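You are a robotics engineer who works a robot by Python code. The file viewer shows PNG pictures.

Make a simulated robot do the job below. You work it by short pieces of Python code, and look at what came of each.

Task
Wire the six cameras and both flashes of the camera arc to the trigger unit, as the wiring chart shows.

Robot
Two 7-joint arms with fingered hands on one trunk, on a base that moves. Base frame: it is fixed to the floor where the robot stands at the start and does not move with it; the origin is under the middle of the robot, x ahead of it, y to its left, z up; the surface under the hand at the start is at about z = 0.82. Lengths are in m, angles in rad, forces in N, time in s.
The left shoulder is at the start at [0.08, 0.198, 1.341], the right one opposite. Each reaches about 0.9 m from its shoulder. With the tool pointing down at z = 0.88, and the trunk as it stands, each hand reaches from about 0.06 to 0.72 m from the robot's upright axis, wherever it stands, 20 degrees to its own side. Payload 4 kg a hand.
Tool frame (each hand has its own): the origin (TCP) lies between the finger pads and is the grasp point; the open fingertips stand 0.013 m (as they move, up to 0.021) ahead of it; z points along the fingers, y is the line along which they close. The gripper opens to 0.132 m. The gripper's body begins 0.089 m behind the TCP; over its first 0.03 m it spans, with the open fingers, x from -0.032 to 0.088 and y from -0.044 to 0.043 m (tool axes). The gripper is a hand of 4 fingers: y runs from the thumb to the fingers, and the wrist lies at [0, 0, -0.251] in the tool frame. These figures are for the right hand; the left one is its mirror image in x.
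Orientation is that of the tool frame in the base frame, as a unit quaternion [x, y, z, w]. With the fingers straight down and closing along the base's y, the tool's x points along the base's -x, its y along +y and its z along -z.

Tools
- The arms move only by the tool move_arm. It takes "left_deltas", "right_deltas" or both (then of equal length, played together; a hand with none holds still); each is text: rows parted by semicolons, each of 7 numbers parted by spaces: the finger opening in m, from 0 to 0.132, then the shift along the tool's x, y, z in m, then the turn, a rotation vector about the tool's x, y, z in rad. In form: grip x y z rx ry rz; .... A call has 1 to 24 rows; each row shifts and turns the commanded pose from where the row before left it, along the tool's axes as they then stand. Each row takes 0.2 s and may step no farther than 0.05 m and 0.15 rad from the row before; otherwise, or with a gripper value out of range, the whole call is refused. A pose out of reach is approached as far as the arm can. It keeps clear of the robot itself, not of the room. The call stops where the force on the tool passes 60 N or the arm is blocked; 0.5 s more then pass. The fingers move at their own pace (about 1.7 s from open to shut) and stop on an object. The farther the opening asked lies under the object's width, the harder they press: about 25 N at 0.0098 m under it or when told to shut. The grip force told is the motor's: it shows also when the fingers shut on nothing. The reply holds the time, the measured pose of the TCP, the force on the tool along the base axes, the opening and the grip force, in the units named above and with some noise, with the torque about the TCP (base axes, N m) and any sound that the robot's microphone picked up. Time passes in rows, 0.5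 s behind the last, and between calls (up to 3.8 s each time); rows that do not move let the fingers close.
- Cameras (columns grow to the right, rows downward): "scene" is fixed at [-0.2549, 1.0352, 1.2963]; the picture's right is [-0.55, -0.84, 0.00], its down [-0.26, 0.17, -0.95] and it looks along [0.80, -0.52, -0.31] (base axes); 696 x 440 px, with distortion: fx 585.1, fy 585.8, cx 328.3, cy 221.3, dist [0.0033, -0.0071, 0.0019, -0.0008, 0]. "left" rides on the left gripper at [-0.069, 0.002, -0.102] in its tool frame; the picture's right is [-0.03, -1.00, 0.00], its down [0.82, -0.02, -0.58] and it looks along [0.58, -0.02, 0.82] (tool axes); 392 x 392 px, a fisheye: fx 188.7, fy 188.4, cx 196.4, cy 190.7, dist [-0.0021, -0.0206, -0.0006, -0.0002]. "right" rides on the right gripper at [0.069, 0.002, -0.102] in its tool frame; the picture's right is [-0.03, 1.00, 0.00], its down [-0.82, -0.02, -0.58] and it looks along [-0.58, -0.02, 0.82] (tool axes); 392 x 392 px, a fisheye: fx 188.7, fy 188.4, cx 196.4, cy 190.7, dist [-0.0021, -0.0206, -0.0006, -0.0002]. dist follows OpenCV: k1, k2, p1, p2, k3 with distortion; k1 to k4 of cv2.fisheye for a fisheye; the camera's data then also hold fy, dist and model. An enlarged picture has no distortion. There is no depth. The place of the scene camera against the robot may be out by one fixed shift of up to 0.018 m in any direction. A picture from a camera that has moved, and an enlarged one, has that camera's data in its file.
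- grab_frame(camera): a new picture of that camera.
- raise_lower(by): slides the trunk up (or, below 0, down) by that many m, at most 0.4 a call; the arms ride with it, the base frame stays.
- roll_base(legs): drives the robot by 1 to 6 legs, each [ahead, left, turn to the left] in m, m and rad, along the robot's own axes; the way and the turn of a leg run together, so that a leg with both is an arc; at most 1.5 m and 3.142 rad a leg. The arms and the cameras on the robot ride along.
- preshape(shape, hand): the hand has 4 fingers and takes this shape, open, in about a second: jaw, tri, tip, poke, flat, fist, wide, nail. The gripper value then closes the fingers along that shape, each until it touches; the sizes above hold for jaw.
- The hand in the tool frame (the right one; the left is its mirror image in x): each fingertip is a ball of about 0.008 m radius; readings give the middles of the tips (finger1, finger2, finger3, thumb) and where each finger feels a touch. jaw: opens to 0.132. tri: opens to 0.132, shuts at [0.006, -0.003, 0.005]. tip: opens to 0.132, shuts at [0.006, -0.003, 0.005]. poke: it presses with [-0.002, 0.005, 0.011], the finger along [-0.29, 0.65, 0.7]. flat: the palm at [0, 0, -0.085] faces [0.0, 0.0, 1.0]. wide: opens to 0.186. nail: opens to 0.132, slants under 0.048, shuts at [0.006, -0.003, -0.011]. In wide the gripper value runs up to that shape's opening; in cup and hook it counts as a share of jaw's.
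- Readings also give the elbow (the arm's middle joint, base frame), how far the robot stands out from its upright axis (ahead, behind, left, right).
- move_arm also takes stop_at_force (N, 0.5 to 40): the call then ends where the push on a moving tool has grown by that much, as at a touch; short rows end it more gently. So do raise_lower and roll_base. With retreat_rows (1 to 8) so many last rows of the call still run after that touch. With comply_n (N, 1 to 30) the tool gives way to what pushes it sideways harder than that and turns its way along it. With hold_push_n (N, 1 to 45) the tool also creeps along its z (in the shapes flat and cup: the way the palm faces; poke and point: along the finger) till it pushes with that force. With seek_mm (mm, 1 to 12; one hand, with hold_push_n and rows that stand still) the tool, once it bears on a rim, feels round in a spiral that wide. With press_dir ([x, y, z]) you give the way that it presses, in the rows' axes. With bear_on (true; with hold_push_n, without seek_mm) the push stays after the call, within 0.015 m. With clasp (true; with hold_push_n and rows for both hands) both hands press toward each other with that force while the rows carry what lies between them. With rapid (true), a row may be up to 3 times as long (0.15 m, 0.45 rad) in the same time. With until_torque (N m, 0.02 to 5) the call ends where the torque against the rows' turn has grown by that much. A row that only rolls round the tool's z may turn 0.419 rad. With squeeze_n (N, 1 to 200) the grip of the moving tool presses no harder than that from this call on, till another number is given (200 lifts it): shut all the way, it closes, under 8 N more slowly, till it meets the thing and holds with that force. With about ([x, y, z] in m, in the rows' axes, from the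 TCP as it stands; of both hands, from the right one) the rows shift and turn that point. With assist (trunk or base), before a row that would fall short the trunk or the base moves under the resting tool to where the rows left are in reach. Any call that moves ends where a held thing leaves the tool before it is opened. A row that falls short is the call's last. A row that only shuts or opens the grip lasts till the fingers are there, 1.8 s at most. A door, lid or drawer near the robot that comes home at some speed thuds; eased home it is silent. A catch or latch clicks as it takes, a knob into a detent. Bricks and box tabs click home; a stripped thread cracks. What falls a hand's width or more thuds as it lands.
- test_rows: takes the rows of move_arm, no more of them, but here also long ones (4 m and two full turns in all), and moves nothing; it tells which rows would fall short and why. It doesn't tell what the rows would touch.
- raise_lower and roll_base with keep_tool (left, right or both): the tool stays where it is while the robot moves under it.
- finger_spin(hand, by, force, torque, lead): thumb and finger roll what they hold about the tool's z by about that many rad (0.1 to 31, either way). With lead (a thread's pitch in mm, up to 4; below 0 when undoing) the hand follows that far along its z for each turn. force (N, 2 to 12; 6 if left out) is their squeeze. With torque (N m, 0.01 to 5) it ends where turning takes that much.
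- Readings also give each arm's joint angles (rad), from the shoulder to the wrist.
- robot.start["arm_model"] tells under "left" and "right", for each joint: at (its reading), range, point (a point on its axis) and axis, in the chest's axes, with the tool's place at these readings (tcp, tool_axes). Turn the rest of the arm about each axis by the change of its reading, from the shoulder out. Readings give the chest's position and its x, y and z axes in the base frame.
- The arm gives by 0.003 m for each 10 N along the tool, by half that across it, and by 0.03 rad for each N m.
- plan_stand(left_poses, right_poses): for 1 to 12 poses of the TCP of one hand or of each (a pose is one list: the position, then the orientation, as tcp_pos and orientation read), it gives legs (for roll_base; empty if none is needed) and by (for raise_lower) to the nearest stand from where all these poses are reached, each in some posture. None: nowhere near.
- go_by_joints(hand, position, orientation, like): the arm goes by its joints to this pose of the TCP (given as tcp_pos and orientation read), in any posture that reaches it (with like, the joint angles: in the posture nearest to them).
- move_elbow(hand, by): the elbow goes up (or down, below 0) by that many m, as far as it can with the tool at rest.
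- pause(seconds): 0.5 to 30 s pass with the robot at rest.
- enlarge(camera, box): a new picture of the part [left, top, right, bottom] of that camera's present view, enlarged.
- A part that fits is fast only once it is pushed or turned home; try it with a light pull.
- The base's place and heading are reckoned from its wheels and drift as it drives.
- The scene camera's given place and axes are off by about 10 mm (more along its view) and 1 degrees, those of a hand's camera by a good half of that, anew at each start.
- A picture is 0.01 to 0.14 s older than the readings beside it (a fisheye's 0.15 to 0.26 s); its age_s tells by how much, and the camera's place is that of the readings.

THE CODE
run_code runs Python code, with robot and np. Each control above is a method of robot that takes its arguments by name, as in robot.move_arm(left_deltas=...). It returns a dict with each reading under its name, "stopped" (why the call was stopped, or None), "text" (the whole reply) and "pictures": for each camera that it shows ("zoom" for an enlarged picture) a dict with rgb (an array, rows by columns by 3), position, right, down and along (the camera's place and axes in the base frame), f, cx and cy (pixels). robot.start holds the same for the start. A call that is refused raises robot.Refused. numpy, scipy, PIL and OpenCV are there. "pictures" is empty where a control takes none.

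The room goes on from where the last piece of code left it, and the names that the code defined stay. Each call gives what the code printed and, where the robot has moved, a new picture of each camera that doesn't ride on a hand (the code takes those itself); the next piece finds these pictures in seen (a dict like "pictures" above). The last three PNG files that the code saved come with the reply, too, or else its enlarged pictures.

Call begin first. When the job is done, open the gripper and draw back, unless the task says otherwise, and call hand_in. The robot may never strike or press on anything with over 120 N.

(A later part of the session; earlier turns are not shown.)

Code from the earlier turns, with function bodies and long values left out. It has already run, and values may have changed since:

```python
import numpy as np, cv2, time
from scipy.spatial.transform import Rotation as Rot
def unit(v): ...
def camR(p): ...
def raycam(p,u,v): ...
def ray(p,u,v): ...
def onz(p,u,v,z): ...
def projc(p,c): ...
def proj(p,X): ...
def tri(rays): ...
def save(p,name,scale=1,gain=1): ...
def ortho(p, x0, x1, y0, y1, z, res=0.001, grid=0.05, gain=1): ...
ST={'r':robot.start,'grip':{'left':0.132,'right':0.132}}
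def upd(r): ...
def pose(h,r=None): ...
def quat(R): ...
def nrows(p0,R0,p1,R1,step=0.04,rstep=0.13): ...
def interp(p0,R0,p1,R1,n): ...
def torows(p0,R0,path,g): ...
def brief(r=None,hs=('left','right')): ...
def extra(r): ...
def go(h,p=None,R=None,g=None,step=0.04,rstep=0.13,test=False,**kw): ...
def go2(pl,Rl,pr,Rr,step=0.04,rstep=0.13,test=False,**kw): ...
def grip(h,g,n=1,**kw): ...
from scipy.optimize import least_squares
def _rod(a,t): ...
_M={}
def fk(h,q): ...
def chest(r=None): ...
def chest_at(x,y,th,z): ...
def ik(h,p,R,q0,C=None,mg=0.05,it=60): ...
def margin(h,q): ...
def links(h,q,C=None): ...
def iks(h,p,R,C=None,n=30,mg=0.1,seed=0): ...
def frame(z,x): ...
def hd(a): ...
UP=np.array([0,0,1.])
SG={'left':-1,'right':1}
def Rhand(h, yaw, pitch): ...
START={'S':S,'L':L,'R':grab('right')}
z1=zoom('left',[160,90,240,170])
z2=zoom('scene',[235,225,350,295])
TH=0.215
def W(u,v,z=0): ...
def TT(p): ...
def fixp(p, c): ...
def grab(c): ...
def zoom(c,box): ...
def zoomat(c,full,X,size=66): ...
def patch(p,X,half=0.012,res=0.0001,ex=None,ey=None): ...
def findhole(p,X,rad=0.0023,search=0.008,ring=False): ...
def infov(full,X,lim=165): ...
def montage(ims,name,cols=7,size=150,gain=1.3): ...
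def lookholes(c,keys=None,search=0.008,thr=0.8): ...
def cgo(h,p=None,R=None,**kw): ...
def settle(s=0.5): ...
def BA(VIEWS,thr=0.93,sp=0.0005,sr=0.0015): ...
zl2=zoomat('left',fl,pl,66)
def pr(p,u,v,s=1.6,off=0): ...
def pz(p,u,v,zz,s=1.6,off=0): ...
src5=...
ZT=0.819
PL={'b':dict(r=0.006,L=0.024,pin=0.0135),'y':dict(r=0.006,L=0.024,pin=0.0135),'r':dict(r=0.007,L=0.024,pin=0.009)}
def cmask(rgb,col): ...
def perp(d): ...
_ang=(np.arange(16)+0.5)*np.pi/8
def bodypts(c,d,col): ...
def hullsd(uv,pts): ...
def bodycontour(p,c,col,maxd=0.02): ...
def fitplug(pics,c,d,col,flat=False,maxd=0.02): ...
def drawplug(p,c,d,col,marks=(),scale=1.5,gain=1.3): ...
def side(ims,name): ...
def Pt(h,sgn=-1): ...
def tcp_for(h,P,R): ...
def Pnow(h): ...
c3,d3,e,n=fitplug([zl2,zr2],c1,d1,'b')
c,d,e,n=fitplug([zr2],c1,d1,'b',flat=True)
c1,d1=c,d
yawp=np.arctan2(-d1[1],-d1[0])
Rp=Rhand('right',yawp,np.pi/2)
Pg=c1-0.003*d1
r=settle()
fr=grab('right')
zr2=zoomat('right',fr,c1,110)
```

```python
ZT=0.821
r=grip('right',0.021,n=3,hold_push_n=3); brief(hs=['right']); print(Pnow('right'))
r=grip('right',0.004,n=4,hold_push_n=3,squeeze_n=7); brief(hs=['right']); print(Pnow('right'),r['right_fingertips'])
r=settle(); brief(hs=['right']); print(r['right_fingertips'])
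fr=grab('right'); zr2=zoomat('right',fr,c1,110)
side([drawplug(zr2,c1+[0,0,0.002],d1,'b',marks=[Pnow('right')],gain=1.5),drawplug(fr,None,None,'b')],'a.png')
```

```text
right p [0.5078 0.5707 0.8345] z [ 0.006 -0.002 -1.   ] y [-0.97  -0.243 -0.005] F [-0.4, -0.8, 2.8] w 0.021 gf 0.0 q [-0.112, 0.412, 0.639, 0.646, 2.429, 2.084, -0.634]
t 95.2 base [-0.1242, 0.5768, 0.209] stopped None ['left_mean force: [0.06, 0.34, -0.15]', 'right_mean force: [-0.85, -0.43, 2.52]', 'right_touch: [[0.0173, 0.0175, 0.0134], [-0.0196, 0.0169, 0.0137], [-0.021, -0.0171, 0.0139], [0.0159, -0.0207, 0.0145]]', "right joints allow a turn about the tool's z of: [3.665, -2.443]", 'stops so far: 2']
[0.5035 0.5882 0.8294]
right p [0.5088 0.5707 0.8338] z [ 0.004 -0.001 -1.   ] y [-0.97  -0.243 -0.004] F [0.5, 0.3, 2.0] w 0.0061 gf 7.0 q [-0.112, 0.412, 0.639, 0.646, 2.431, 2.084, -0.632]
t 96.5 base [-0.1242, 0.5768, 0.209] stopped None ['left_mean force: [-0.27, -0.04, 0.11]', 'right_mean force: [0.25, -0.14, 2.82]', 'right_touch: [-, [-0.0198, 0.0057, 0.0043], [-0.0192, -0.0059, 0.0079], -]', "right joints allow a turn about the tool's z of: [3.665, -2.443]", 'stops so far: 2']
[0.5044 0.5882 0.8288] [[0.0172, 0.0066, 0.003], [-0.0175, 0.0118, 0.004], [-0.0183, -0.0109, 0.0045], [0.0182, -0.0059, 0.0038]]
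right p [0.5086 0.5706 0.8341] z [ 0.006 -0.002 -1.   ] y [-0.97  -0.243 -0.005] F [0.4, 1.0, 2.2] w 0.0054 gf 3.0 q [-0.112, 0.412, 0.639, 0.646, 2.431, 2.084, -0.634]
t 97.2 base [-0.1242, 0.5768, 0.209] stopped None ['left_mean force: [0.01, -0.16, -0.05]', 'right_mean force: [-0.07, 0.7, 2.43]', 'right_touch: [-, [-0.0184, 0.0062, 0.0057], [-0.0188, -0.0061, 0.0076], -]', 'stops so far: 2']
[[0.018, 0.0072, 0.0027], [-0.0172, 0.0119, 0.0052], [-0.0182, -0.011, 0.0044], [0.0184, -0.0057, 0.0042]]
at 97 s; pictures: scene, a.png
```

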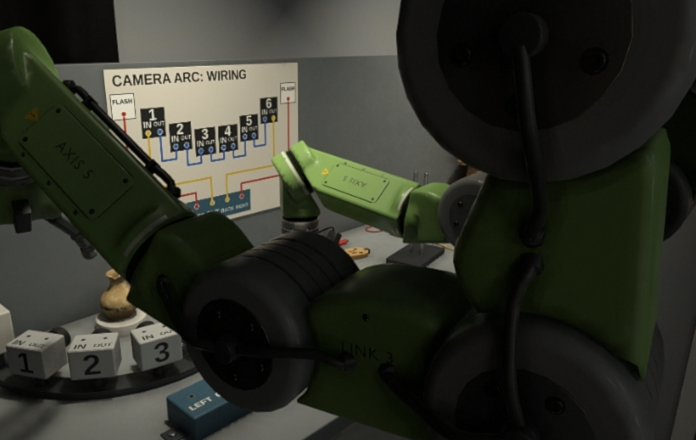

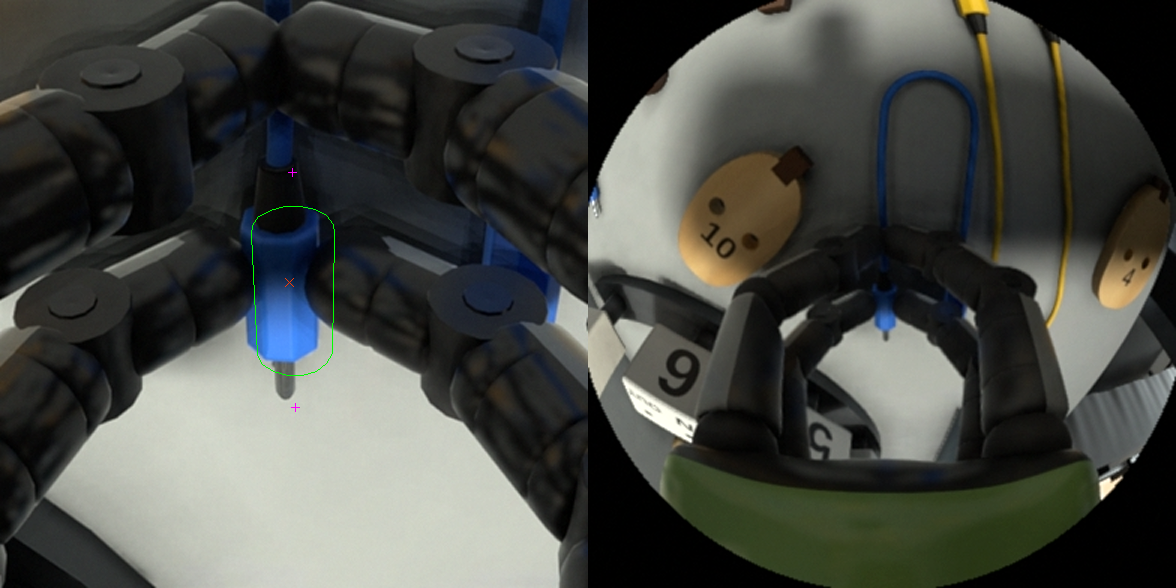

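```python
r=grip('right',0.0,n=2,squeeze_n=14); brief(hs=['right']); print(r['right_fingertips'])
p,R=pose('right'); r=go('right',p+[0,0,0.04],step=0.008); r=settle(); brief(hs=['right']); print(r['right_fingertips'])
fr=grab('right'); zr2=zoomat('right',fr,Pnow('right'),110)
side([drawplug(zr2,Pnow('right')+0.003*d1,d1,'b',marks=[Pnow('right')],gain=1.5),drawplug(fr,None,None,'b')],'a.png')
```

```text
right p [0.5087 0.5706 0.8343] z [ 0.004 -0.001 -1.   ] y [-0.97  -0.243 -0.004] F [-1.1, 0.2, 3.6] w 0.003 gf 14.2 q [-0.112, 0.412, 0.639, 0.646, 2.431, 2.084, -0.634]
t 98.0 base [-0.1242, 0.5768, 0.209] stopped None ['left_mean force: [0.11, -0.05, 0.15]', 'right_mean force: [-0.1, 0.45, 2.66]', 'right_touch: [-, [-0.0183, 0.0067, 0.0049], [-0.018, -0.0059, 0.0066], -]', "right joints allow a turn about the tool's z of: [3.665, -2.443]", 'stops so far: 2']
[[0.0185, 0.005, 0.0035], [-0.0174, 0.0109, 0.0045], [-0.0185, -0.0096, 0.0055], [0.0179, -0.0045, 0.0042]]
right p [0.5079 0.5699 0.874 ] z [ 0.006 -0.002 -1.   ] y [-0.97  -0.243 -0.005] F [-0.4, 0.4, -0.6] w 0.0003 gf 14.2 q [-0.113, 0.386, 0.754, 0.644, 2.347, 2.222, -0.716]
t 100.4 base [-0.1242, 0.5768, 0.209] stopped None ['left_mean force: [0.03, -0.14, 0.14]', 'right_mean force: [0.24, -0.14, -0.45]', 'right_touch: [-, [-0.0188, 0.0062, 0.0114], [-0.0192, -0.0052, 0.0119], -]', 'stops so far: 2']
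[[0.0185, 0.005, 0.0035], [-0.0177, 0.0083, 0.0047], [-0.018, -0.0074, 0.004], [0.0179, -0.0045, 0.0042]]
at 100 s; pictures: scene, a.png
```

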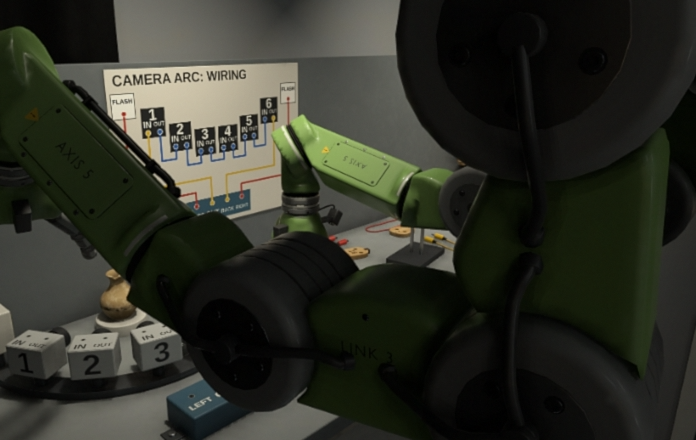

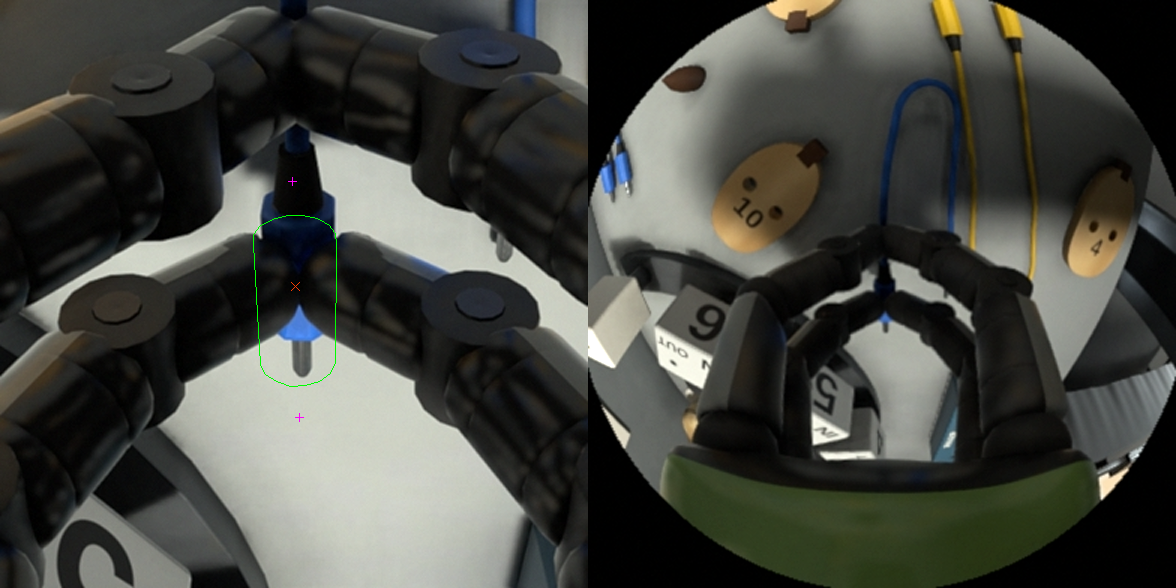

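```python
p,R=pose('right'); r=go('right',p+[0,0,-0.022],step=0.008)
for i in range(4):
    r=settle(2); print(r['t'],r['right_touch'] if 'right_touch' in r else None,r['right_fingertips'][1:3],r['right_finger_force'])
cgo('left',W(0.60,0.76,1.0),Rhand('left',TH-1.0,0.6)); settle()
fl=grab('left'); z=zoomat('left',fl,Pnow('right'),66)
side([drawplug(z,None,None,'b',marks=[Pnow('right')],gain=1.8,scale=2),drawplug(fl,None,None,'b')],'a.png')
```

```text
103.3 [None, [-0.0185, 0.0059, 0.0122], [-0.0192, -0.0048, 0.0128], None] [[-0.0177, 0.0083, 0.0047], [-0.018, -0.0074, 0.004]] 13.5
105.3 [None, [-0.0187, 0.0062, 0.0118], [-0.0193, -0.0046, 0.0123], None] [[-0.0177, 0.0083, 0.0047], [-0.018, -0.0074, 0.004]] 13.7
107.3 [None, [-0.0189, 0.0067, 0.0112], [-0.0193, -0.0048, 0.0124], None] [[-0.0177, 0.0083, 0.0047], [-0.018, -0.0074, 0.004]] 13.5
109.3 [None, [-0.019, 0.0062, 0.0117], [-0.019, -0.0054, 0.012], None] [[-0.0177, 0.0083, 0.0047], [-0.018, -0.0074, 0.004]] 13.9
at 112 s; pictures: scene, a.png
```

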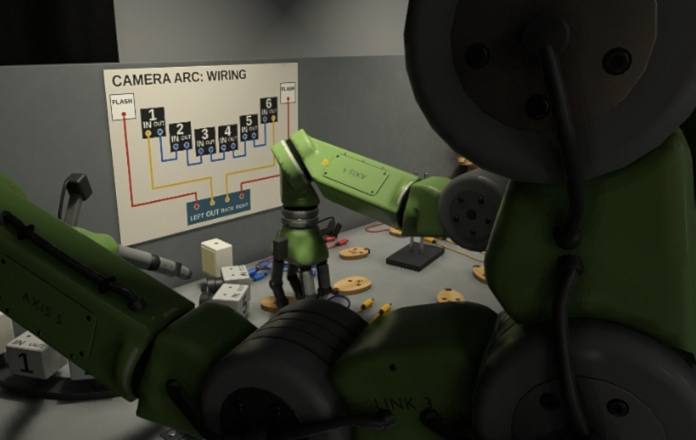

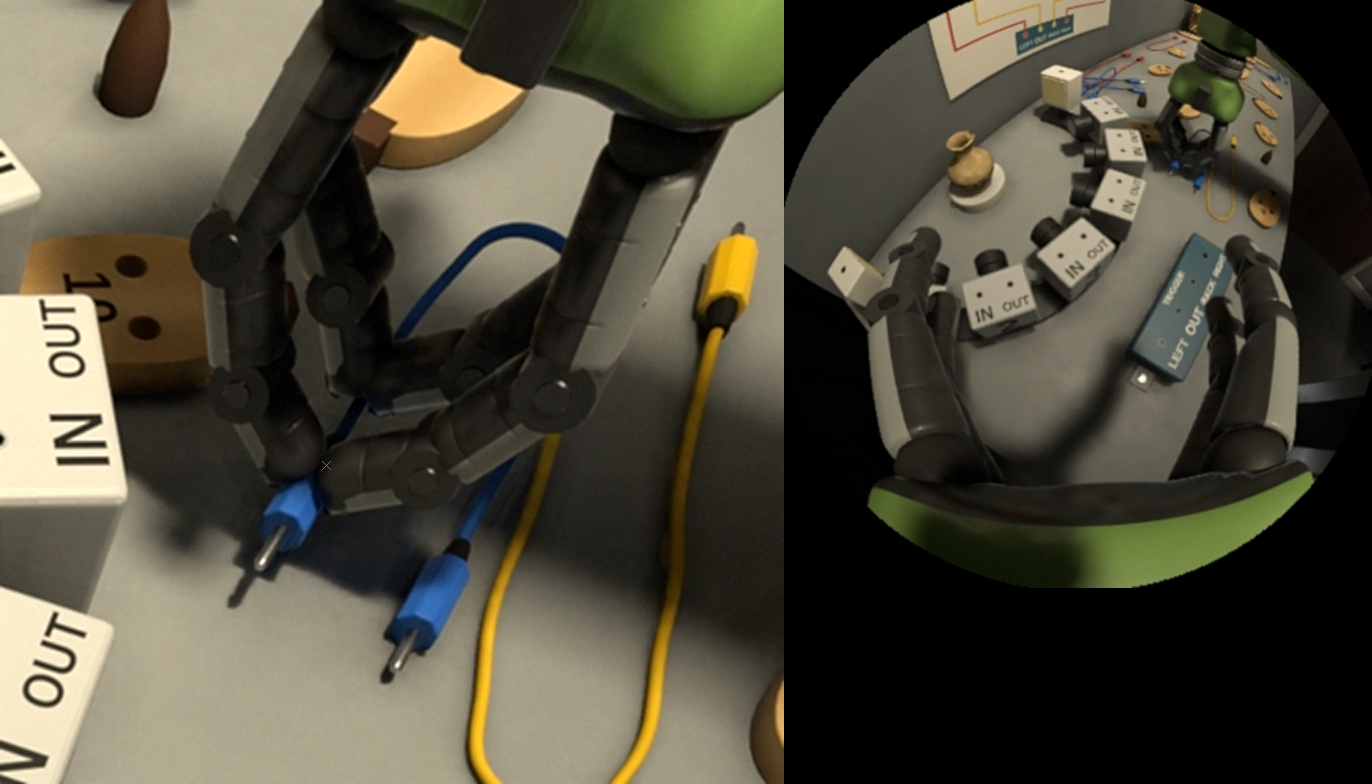

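```python
def goP(h,P,yaw,pitch,**kw):
    R=Rhand(h,TH+yaw,pitch); return cgo(h,tcp_for(h,W(*P),R),R,**kw)
cgo('left',W(0.60,0.86,1.08),Rhand('left',TH-0.8,0.6))
p,R=pose('right'); cgo('right',p+[0,0,0.08],step=0.015)
goP('right',(0.605,0.43,1.02),-0.8,1.1,step=0.02,rstep=0.1); settle(); brief(hs=['right'])
fl=grab('left'); z=zoomat('left',fl,Pnow('right')-[0,0,0.08],130)
side([drawplug(z,None,None,'b',marks=[Pnow('right')],gain=1.5,scale=2),drawplug(grab('right'),None,None,'b')],'a.png')
```

```text
right p [0.5109 0.5397 1.0317] z [ 0.377 -0.246 -0.893] y [-0.553 -0.833 -0.004] F [-0.5, -0.5, 0.0] w 0.0003 gf 14.1 q [-0.239, 0.063, 1.391, 0.632, 1.911, 2.272, -1.513]
t 117.6 base [-0.1242, 0.5768, 0.209] stopped None ['left_mean force: [-0.37, 0.18, -0.02]', 'right_mean force: [0.16, 0.32, -0.5]', 'right_touch: [-, [-0.0187, 0.0058, 0.012], [-0.0198, -0.0055, 0.0118], -]', 'stops so far: 2']
at 119 s; pictures: scene, a.png
```

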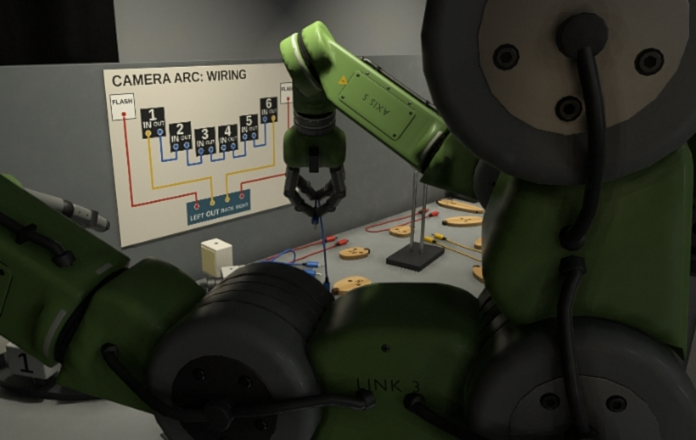

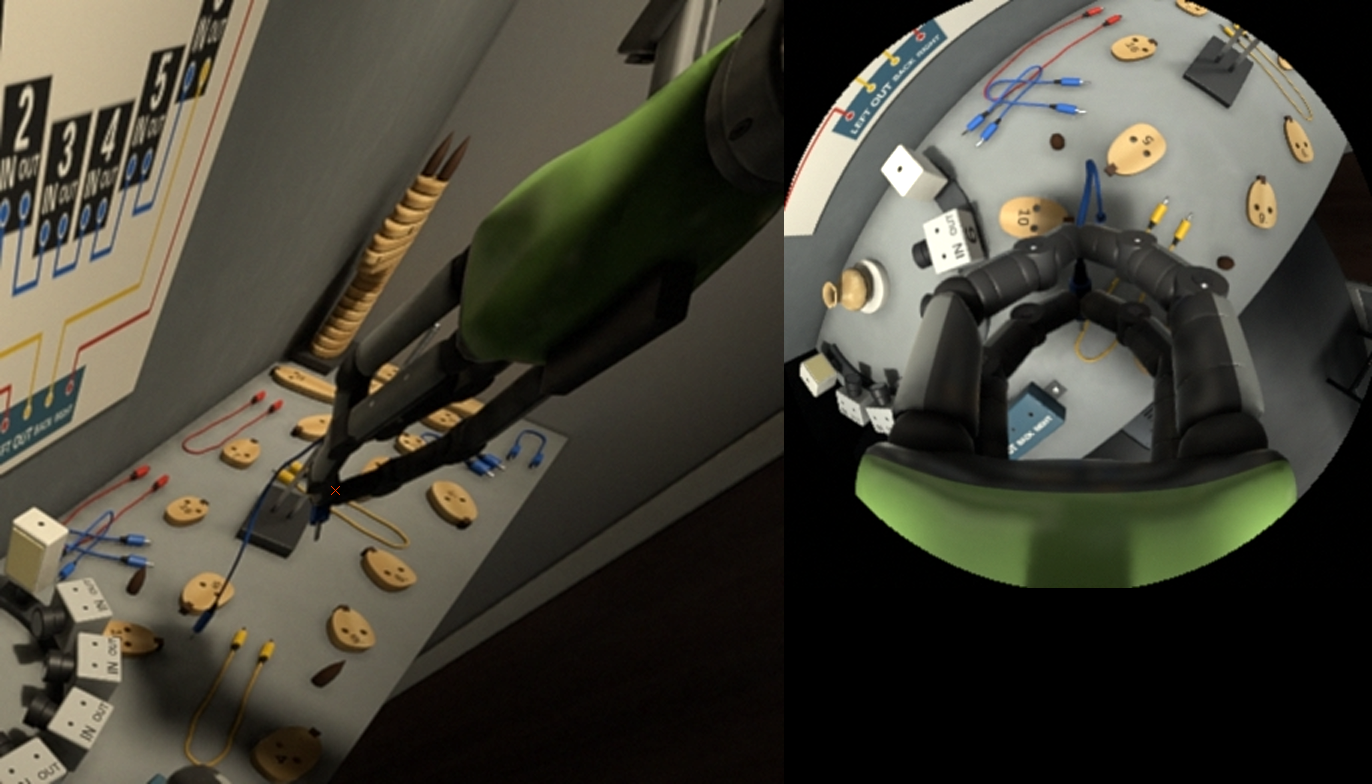

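```python
fl=grab('left'); fr=grab('right'); fs=grab('scene')
a=zoomat('left',fl,Pnow('right'),50); b=zoomat('right',fr,Pnow('right'),90); s=zoom('scene',[270,170,390,320])
side([drawplug(a,None,None,'b',marks=[Pnow('right')],gain=2.2),drawplug(b,None,None,'b',gain=2)],'a.png'); save(s,'b.png',1.5,1.6)
```

```text
at 119 s; pictures: a.png, b.png
```

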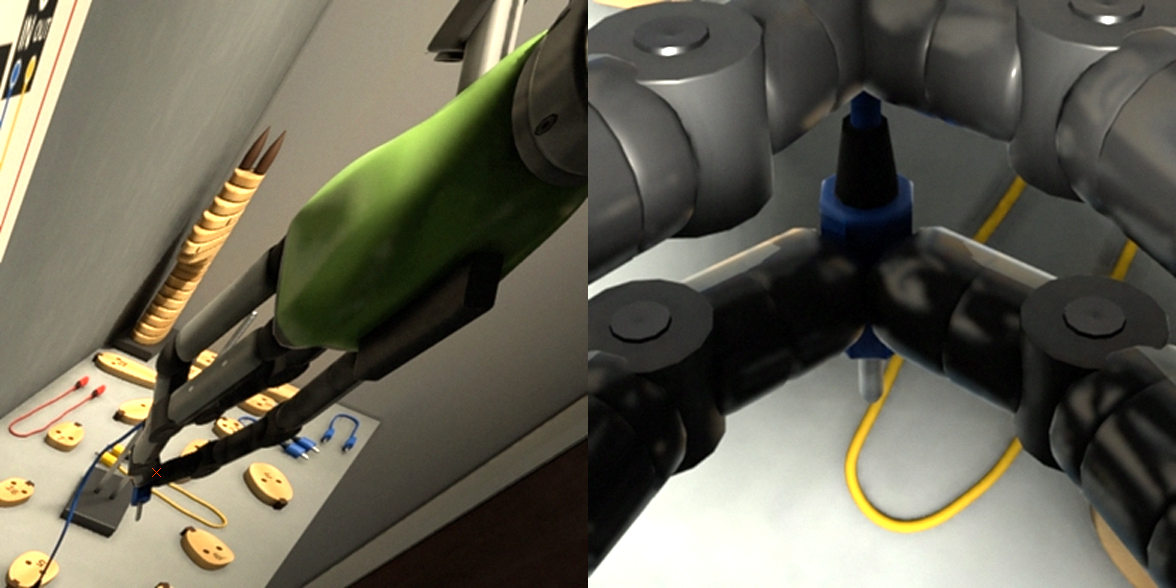

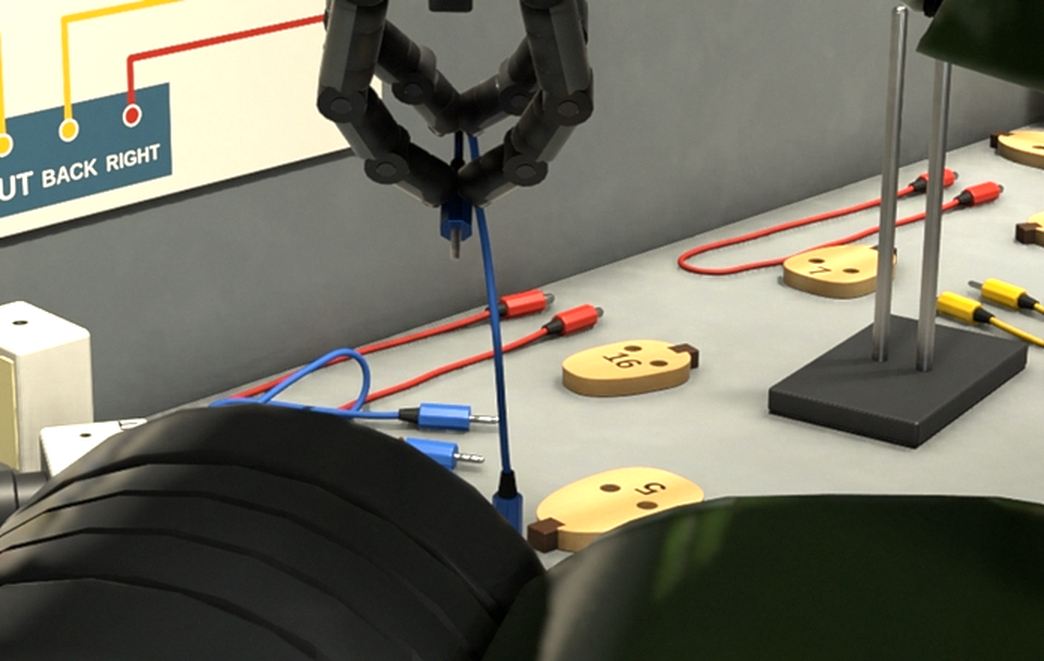

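```python
goP('right',(0.63,0.44,1.11),-0.4,0.6,step=0.02,rstep=0.08); brief(hs=['right'])
goP('right',(0.67,0.48,1.14),0.1,0.0,step=0.02,rstep=0.08); settle(1); brief()
fl=grab('left'); fr=grab('right'); fs=grab('scene')
side([drawplug(fl,None,None,'b'),drawplug(fr,None,None,'b')],'a.png')
save(zoomat('scene',fs,Pnow('right')-[0,0,0.05],170),'b.png',1.5,1.3)
```

```text
right p [0.5273 0.5639 1.1286] z [ 0.812 -0.147 -0.564] y [-0.178 -0.984  0.001] F [0.4, -0.5, -0.8] w 0.0001 gf 14.0 q [-0.339, -0.257, 1.456, 1.079, 2.009, 1.766, -1.583]
t 121.3 base [-0.1242, 0.5768, 0.209] stopped None ['right_touch: [-, [-0.0186, 0.0061, 0.0116], [-0.0184, -0.0051, 0.0113], -]', "right joints allow a turn about the tool's z of: [4.887, -1.396]", 'stops so far: 2']
left p [0.4036 0.9658 1.0798] z [ 0.688 -0.456 -0.564] y [ 0.552  0.834 -0.001] F [-0.5, -0.8, -0.3] w 0.1316 gf 0.0 q [0.539, -0.136, 1.393, 0.822, 1.639, -2.066, 1.243]
right p [0.5465 0.6107 1.1585] z [ 0.952  0.306 -0.004] y [ 0.306 -0.952  0.001] F [0.8, -0.5, -0.7] w 0.0001 gf 13.7 q [-0.192, -0.449, 1.122, 1.449, 2.806, 0.651, -1.597]
t 125.4 base [-0.1242, 0.5768, 0.209] stopped None ['left_mean force: [-0.02, -0.37, 0.14]', 'right_mean force: [0.04, -0.33, -0.26]', 'right_touch: [-, [-0.0194, 0.0056, 0.0121], [-0.019, -0.0045, 0.0118], -]', 'stops so far: 2']
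at 126 s; pictures: scene, a.png, b.png
```

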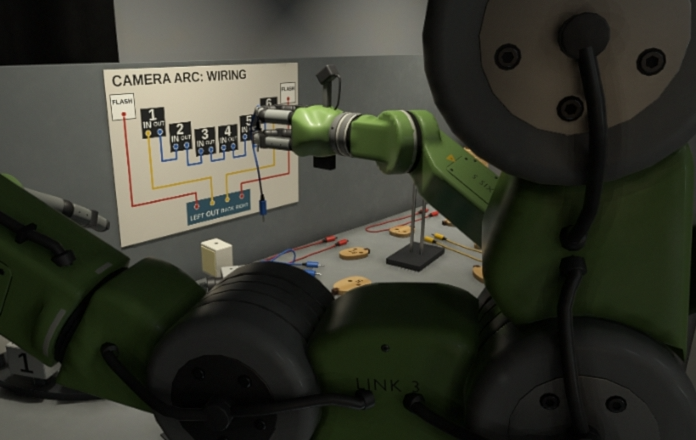

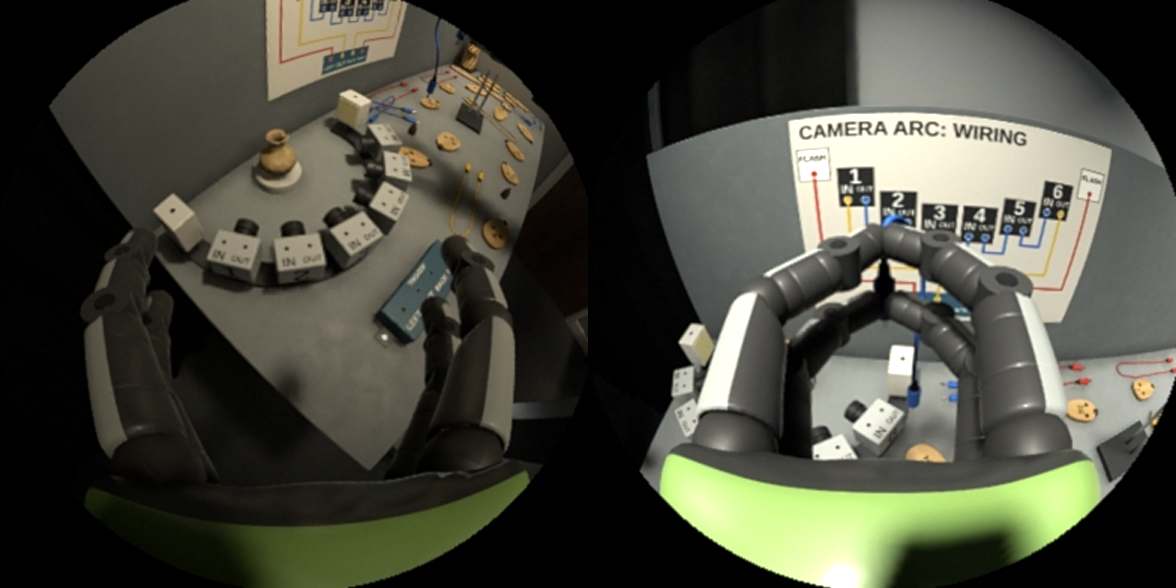

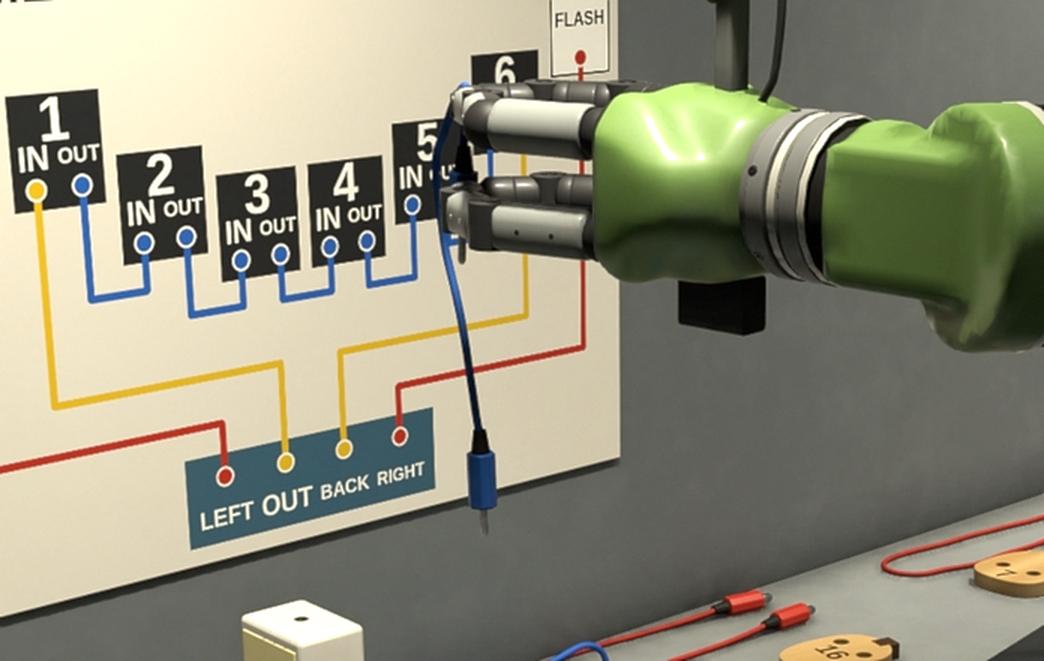

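```python
B0,e=tri([pr(fl,431,85,1.5),pr(fr,914,394,1.5,588)]); print(TT(B0),e,TT(Pnow('right')))
a=zoomat('left',fl,B0); b=zoomat('right',fr,B0)
cB,dB,e,n=fitplug([a,b],B0,-UP,'b'); print(TT(cB),TT(dB),e,n)
side([drawplug(a,cB,dB,'b',gain=2),drawplug(b,cB,dB,'b')],'a.png')
# cones and rods
SL=fixp(START['L'],'left'); SR=START['R']
print('cone far',tri([pr(z1,268,607,2),pr(z2,613,413,1.5)]),'cone near',onz(SL,359/2,503/2,0.835),TT(onz(SL,359/2,503/2,0.835)))
```

```text
[0.7008 0.4587 1.0148] [0.00031547859343736024, 0.00031547859343765346] [0.6691 0.4805 1.1405]
[0.7015 0.4583 1.0125] [-0.05    0.0661 -0.9966] 1.2082832931348786 2
cone far (array([0.6535, 0.4927, 0.8551]), [0.007265578893093549, 0.007265578893093461]) cone near [0.4106 0.399  0.835 ] [0.4862 0.3022 0.835 ]
at 126 s; pictures: a.png
```

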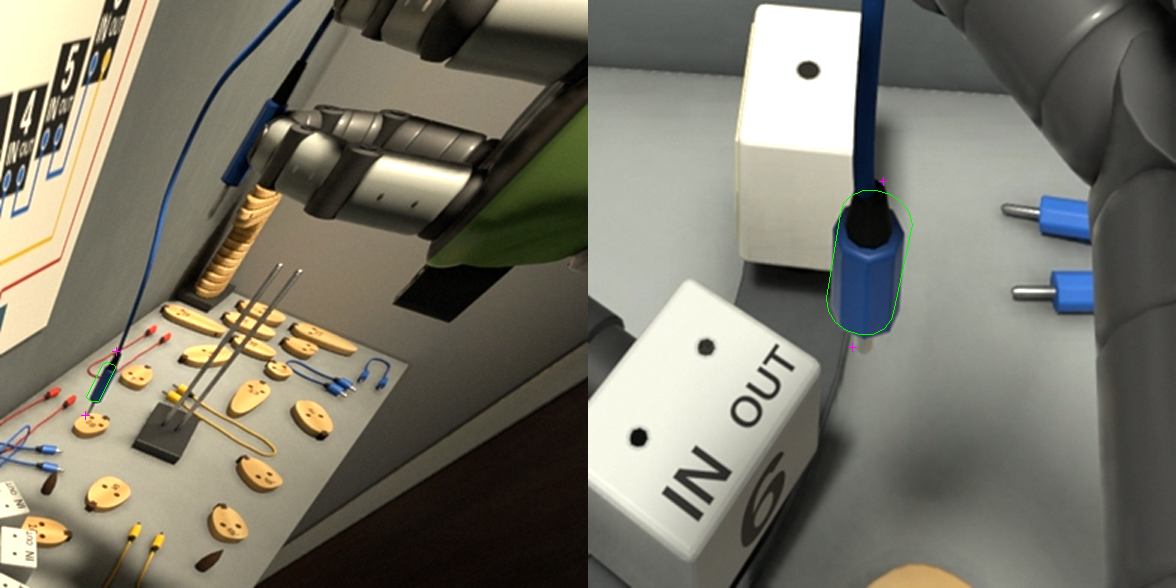

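```python
src6='''
def posture(h,p,R,q0,C=None,lev=0.3):
    c,Rc=C or chest(); pp=Rc.T@(np.array(p)-c); RR=Rc.T@R; m=_M[h]; q0=np.clip(np.array(q0,float),m['lo']+.02,m['hi']-.02)
    def res(q):
        t,Rt,P,A=fk(h,q); mg=np.minimum(q-m['lo'],m['hi']-q)
        return np.r_[(pp-t)*300,Rot.from_matrix(RR@Rt.T).as_rotvec()*100,np.maximum(0,0.3-mg)*3,max(0,-0.35-q[1])*5,lev*(q[1]+q[2]+q[3]-1.567),0.05*(q-q0)]
    s=least_squares(res,q0,bounds=(m['lo'],m['hi']),max_nfev=60)
    return s.x,float(np.linalg.norm(s.fun[:6])/300)
def CT(u,v,yaw,z):
    p=W(u,v); return chest_at(p[0],p[1],TH+yaw,z)
QH=[0,0,0.6,0.95,1.55,0.0,0.0]
def show(h,P,yaw,pitch,C=None,q0=QH,lev=0.3):
    R=Rhand(h,TH+yaw,pitch); q,e=posture(h,tcp_for(h,W(*P),R),R,q0,C,lev); Lk=np.array([TT(x) for x in links(h,q,C)])
    print(h,P,round(yaw,2),'q',q.round(2),'err %.4f'%e,'mg %.2f'%margin(h,q),'elbow',Lk[3].round(2),'wrist',Lk[5].round(2)); return q
def baseT():
    b=ST['r']['robot x, y, heading']; t=TT([b[0],b[1],0]); return np.array([t[0],t[1],b[2]-TH,ST['r']['chest position'][2]])
def drive(u,v,yaw,**kw):
    b=baseT(); d=np.array([u-b[0],v-b[1]]); c,s=np.cos(b[2]),np.sin(b[2]); legs=[]
    dl=[c*d[0]+s*d[1],-s*d[0]+c*d[1],0.0]
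    if np.hypot(*dl[:2])>0.004: legs.append([float(x) for x in dl])
    if abs(yaw-b[2])>0.01: legs.append([0,0,float(yaw-b[2])])
    if not legs: return ST['r']
    r=upd(robot.roll_base(legs=legs,**kw))
    if r['stopped']: raise RuntimeError(r['stopped'])
    return r
def trunk(z,**kw):
    r=upd(robot.raise_lower(by=float(z-ST['r']['chest position'][2]),**kw))
    if r['stopped']: print('STOP',r['stopped'])
    return r
'''
open('plan.py','w').write(src6); exec(src6)
print(baseT())
for zt in (1.22,1.28):
    C=CT(0.0,0.37,0.3,zt); print('trunk',zt)
    show('left',(0.686,0.542,0.912),-0.1,0,C); show('right',(0.723,0.509,0.912),0.87,0,C)
    show('left',(0.66,0.62,0.96),-0.3,0,C); show('right',(0.70,0.43,0.96),0.87,0,C)
for zt in (1.28,1.36):
    C=CT(0.0,0.37,0.3,zt); print('trunk',zt)
    show('left',(0.68,0.57,0.98),-0.5,0,C); show('left',(0.60,0.615,0.98),-0.5,0,C); show('right',(0.65,0.56,1.105),0.85,0,C)
```

```text
[ 0.0017  0.59   -0.006   1.292 ]
trunk 1.22
left (0.686, 0.542, 0.912) -0.1 q [-0.33 -0.21  1.01  0.78  1.53 -0.08  0.09] err 0.0000 mg 0.65 elbow [0.13 0.58 0.96] wrist [0.43 0.57 0.93]
right (0.723, 0.509, 0.912) 0.87 q [ 0.05 -0.06  0.84  0.82  1.72 -0.72  0.23] err 0.0000 mg 0.78 elbow [0.26 0.24 0.96] wrist [0.56 0.31 0.93]
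left (0.66, 0.62, 0.96) -0.3 q [-0.02 -0.3   1.28  0.65  1.66 -0.68  0.28] err 0.0000 mg 0.38 elbow [0.12 0.61 1.  ] wrist [0.42 0.7  0.98]
right (0.7, 0.43, 0.96) 0.87 q [ 0.22 -0.35  1.25  0.76  1.72 -0.93  0.37] err 0.0000 mg 0.41 elbow [0.23 0.21 0.99] wrist [0.53 0.23 0.98]
trunk 1.28
left (0.686, 0.542, 0.912) -0.1 q [-0.33  0.11  0.24  1.21  1.72 -0.08 -0.11] err 0.0000 mg 0.70 elbow [0.13 0.58 0.97] wrist [0.43 0.57 0.93]
right (0.723, 0.509, 0.912) 0.87 q [ 0.05  0.16  0.33  1.03  1.83 -0.72  0.09] err 0.0000 mg 0.78 elbow [0.26 0.24 0.98] wrist [0.56 0.31 0.93]
left (0.66, 0.62, 0.96) -0.3 q [-0.02 -0.14  0.83  0.91  1.71 -0.68  0.22] err 0.0000 mg 0.83 elbow [0.12 0.61 1.01] wrist [0.42 0.7  0.98]
right (0.7, 0.43, 0.96) 0.87 q [ 0.22 -0.21  0.88  0.93  1.79 -0.92  0.28] err 0.0000 mg 0.78 elbow [0.23 0.21 1.01] wrist [0.53 0.23 0.98]
trunk 1.28
left (0.68, 0.57, 0.98) -0.5 q [-0.05 -0.    0.83  0.77  1.77 -0.88  0.27] err 0.0000 mg 0.74 elbow [0.16 0.62 1.03] wrist [0.45 0.69 1.  ]
left (0.6, 0.615, 0.98) -0.5 q [ 0.11 -0.32  1.06  0.88  1.83 -1.07  0.34] err 0.0000 mg 0.60 elbow [0.09 0.61 1.02] wrist [0.37 0.74 1.  ]
right (0.65, 0.56, 1.105) 0.85 q [-0.14 -0.35  1.18  1.14  1.   -0.66  0.99] err 0.0000 mg 0.48 elbow [0.21 0.24 1.04] wrist [0.48 0.37 1.12]
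trunk 1.36
left (0.68, 0.57, 0.98) -0.5 q [-0.05  0.28  0.18  1.    1.91 -0.88  0.08] err 0.0000 mg 0.64 elbow [0.16 0.62 1.07] wrist [0.45 0.69 1.  ]
left (0.6, 0.615, 0.98) -0.5 q [ 0.11 -0.03  0.4   1.15  1.9  -1.07  0.22] err 0.0000 mg 0.85 elbow [0.1  0.62 1.05] wrist [0.37 0.74 1.  ]
right (0.65, 0.56, 1.105) 0.85 q [-0.14 -0.35  1.06  1.06  1.28 -0.52  0.6 ] err 0.0000 mg 0.60 elbow [0.2  0.24 1.1 ] wrist [0.48 0.37 1.12]
at 126 s; pictures: none, as the robot has not moved
```

```python
goP('right',(0.67,0.48,1.115),-0.1,0.0,step=0.02,rstep=0.08)
trunk(1.39,keep_tool='right'); brief()
q=show('right',(0.67,0.48,1.115),-0.1,0)
q=show('right',(0.68,0.38,1.115),0.55,0)
R=Rhand('right',TH+0.55,0); print(go('right',tcp_for('right',W(0.68,0.38,1.115),R),R,step=0.02,rstep=0.06,test=True))
```

```text
left p [0.403  0.9664 1.1729] z [ 0.688 -0.456 -0.564] y [ 0.552  0.834 -0.001] F [0.7, 0.4, 0.1] w 0.1316 gf 0.0 q [0.539, -0.127, 1.44, 0.784, 1.649, -2.082, 1.267]
right p [0.548  0.6113 1.1318] z [0.993 0.12  0.003] y [ 0.12  -0.993  0.004] F [0.4, 0.2, -0.6] w 0.0001 gf 13.6 q [-0.326, -0.386, 0.881, 1.351, 1.972, 0.571, -0.756]
t 130.7 base [-0.1242, 0.5768, 0.209] stopped None ['right_touch: [-, [-0.0191, 0.0057, 0.0117], [-0.0187, -0.0048, 0.0123], -]', 'right hand out of reach, approached as far as the arm can: row 1', 'stops so far: 2']
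right (0.67, 0.48, 1.115) -0.1 q [-0.33 -0.35  0.83  1.38  1.99  0.6  -0.79] err 0.0000 mg 0.80 elbow [0.13 0.41 1.08] wrist [0.41 0.51 1.13]
right (0.68, 0.38, 1.115) 0.55 q [ 0.36 -0.35  1.32  0.67  1.8  -1.07  0.38] err 0.0000 mg 0.34 elbow [0.17 0.36 1.15] wrist [0.46 0.25 1.13]
every row is in reach
right fingertips at the last pose, as now bent (base frame): [[0.585, 0.511, 1.151], [0.588, 0.51, 1.115], [0.578, 0.521, 1.115], [0.58, 0.519, 1.151]]
at 131 s; pictures: scene
```

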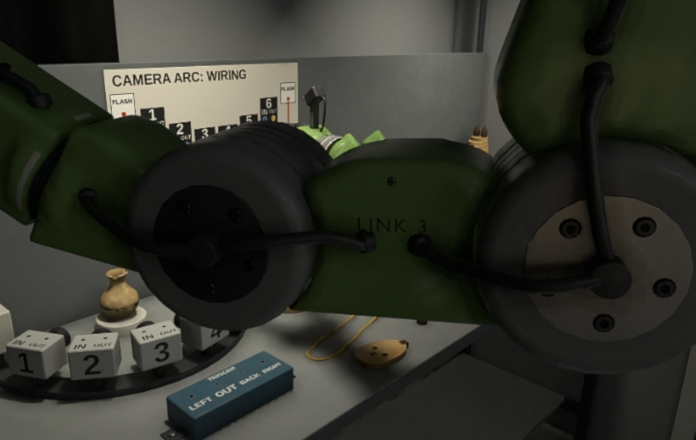

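```python
goP('right',(0.70,0.45,1.115),0.15,0.0,step=0.02,rstep=0.06); brief(hs=['right'])
goP('right',(0.68,0.38,1.115),0.55,0.0,step=0.02,rstep=0.06); settle(); brief(hs=['right'])
fr=grab('right'); side([drawplug(fr,None,None,'b'),drawplug(zoomat('right',fr,Pnow('right'),90),None,None,'b')],'a.png')
```

```text
right p [0.5829 0.5866 1.1333] z [0.934 0.356 0.001] y [ 0.356 -0.934  0.   ] F [-0.3, 0.0, -0.7] w 0.0 gf 13.6 q [-0.058, -0.585, 1.464, 0.703, 1.501, -0.115, 0.129]
t 133.5 base [-0.1242, 0.5768, 0.209] stopped None ['right_touch: [-, [-0.0192, 0.0057, 0.0121], [-0.0195, -0.0048, 0.0129], -]', "right joints allow a turn about the tool's z of: [3.316, -4.363]", 'stops so far: 2']
right p [0.5799 0.5136 1.1339] z [ 0.722  0.692 -0.002] y [ 0.692 -0.722 -0.002] F [1.1, 0.4, 0.0] w 0.0003 gf 14.0 q [0.36, -0.358, 1.333, 0.628, 1.833, -1.068, 0.332]
t 137.1 base [-0.1242, 0.5768, 0.209] stopped None ['left_mean force: [0.18, 0.02, -0.04]', 'right_mean force: [0.05, 0.23, -0.24]', 'stops so far: 2']
at 137 s; pictures: scene, a.png
```

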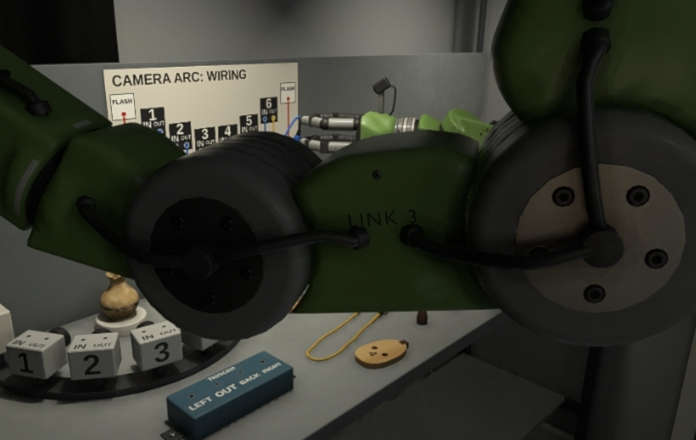

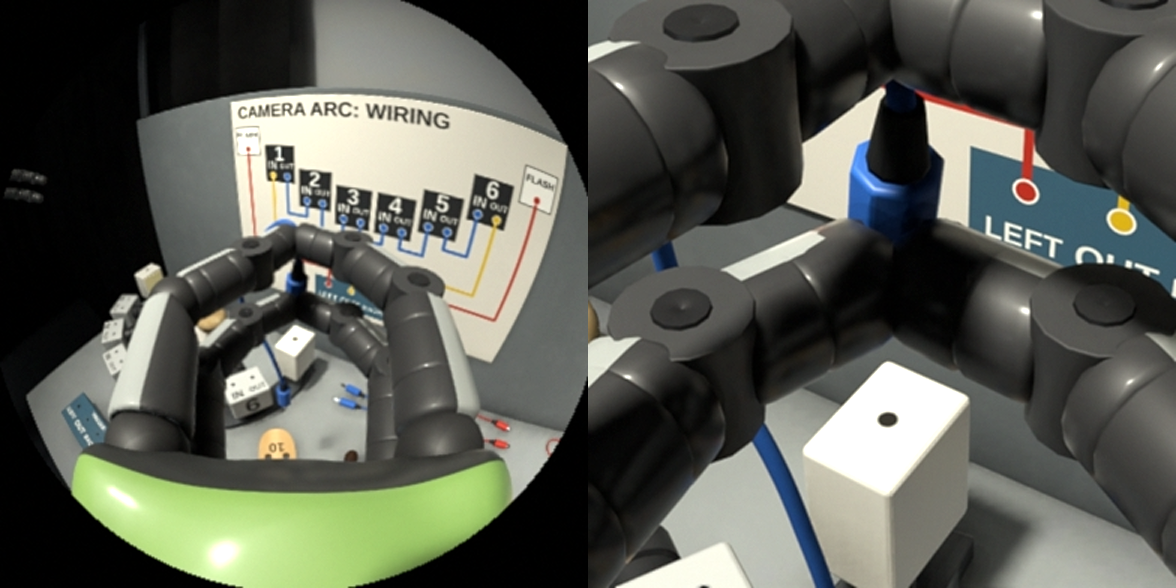

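```python
print(ST['r']['right_fingertips'])
s=zoom('scene',[265,95,385,185]); save(s,'b.png',1.5,1.4)
fl=grab('left'); fr=grab('right')
side([drawplug(zoom('right',[140,130,250,240]),None,None,'b'),drawplug(zoom('right',[140,200,250,310]),None,None,'b')],'a.png')
```

```text
[[0.0185, 0.005, 0.0035], [-0.0176, 0.0058, 0.0034], [-0.0186, -0.0048, 0.0023], [0.0179, -0.0045, 0.0042]]
at 137 s; pictures: b.png, a.png
```

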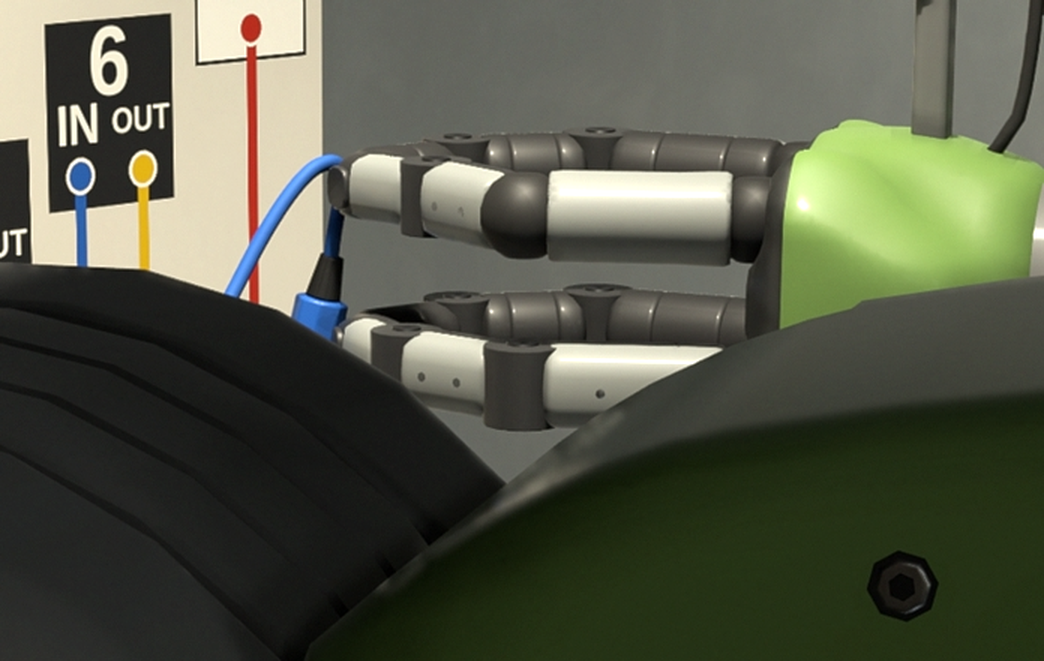

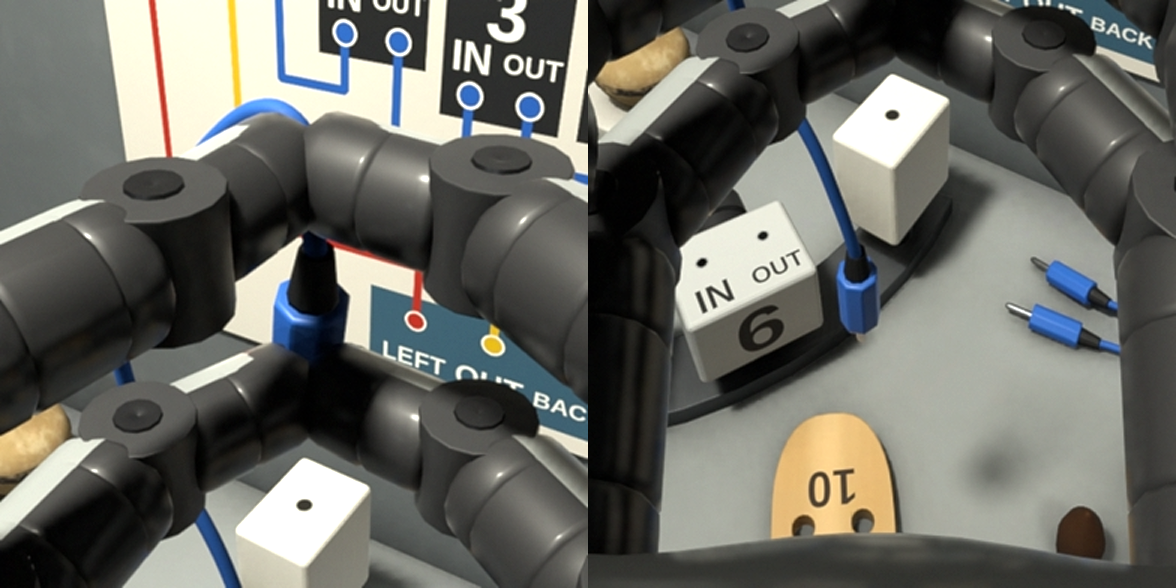

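```python
ims=[]
for sh in ['jaw','tip','nail']:
    upd(robot.preshape(shape=sh,hand='left')); r=grip('left',0.011); r=settle(); print(sh,r['left_fingertips'],r['left_gripper_width'])
    z=zoom('left',[106,120,286,300]); ims.append(drawplug(z,None,None,'b',gain=3,scale=1.2))
side(ims,'a.png')
```

```text
jaw [[-0.0184, 0.0128, 0.0052], [0.0183, 0.0136, 0.0051], [0.0172, -0.0122, 0.0047], [-0.0182, -0.0139, 0.0057]] 0.0111
tip [[-0.0183, 0.0132, 0.0049], [0.018, 0.0131, 0.0047], [0.0178, -0.0138, 0.0064], [-0.0181, -0.0141, 0.0052]] 0.0107
nail [[-0.0182, 0.0137, -0.0108], [0.0174, 0.0128, -0.0101], [0.018, -0.0133, -0.011], [-0.0175, -0.0124, -0.0105]] 0.0111
at 150 s; pictures: scene, a.png
```

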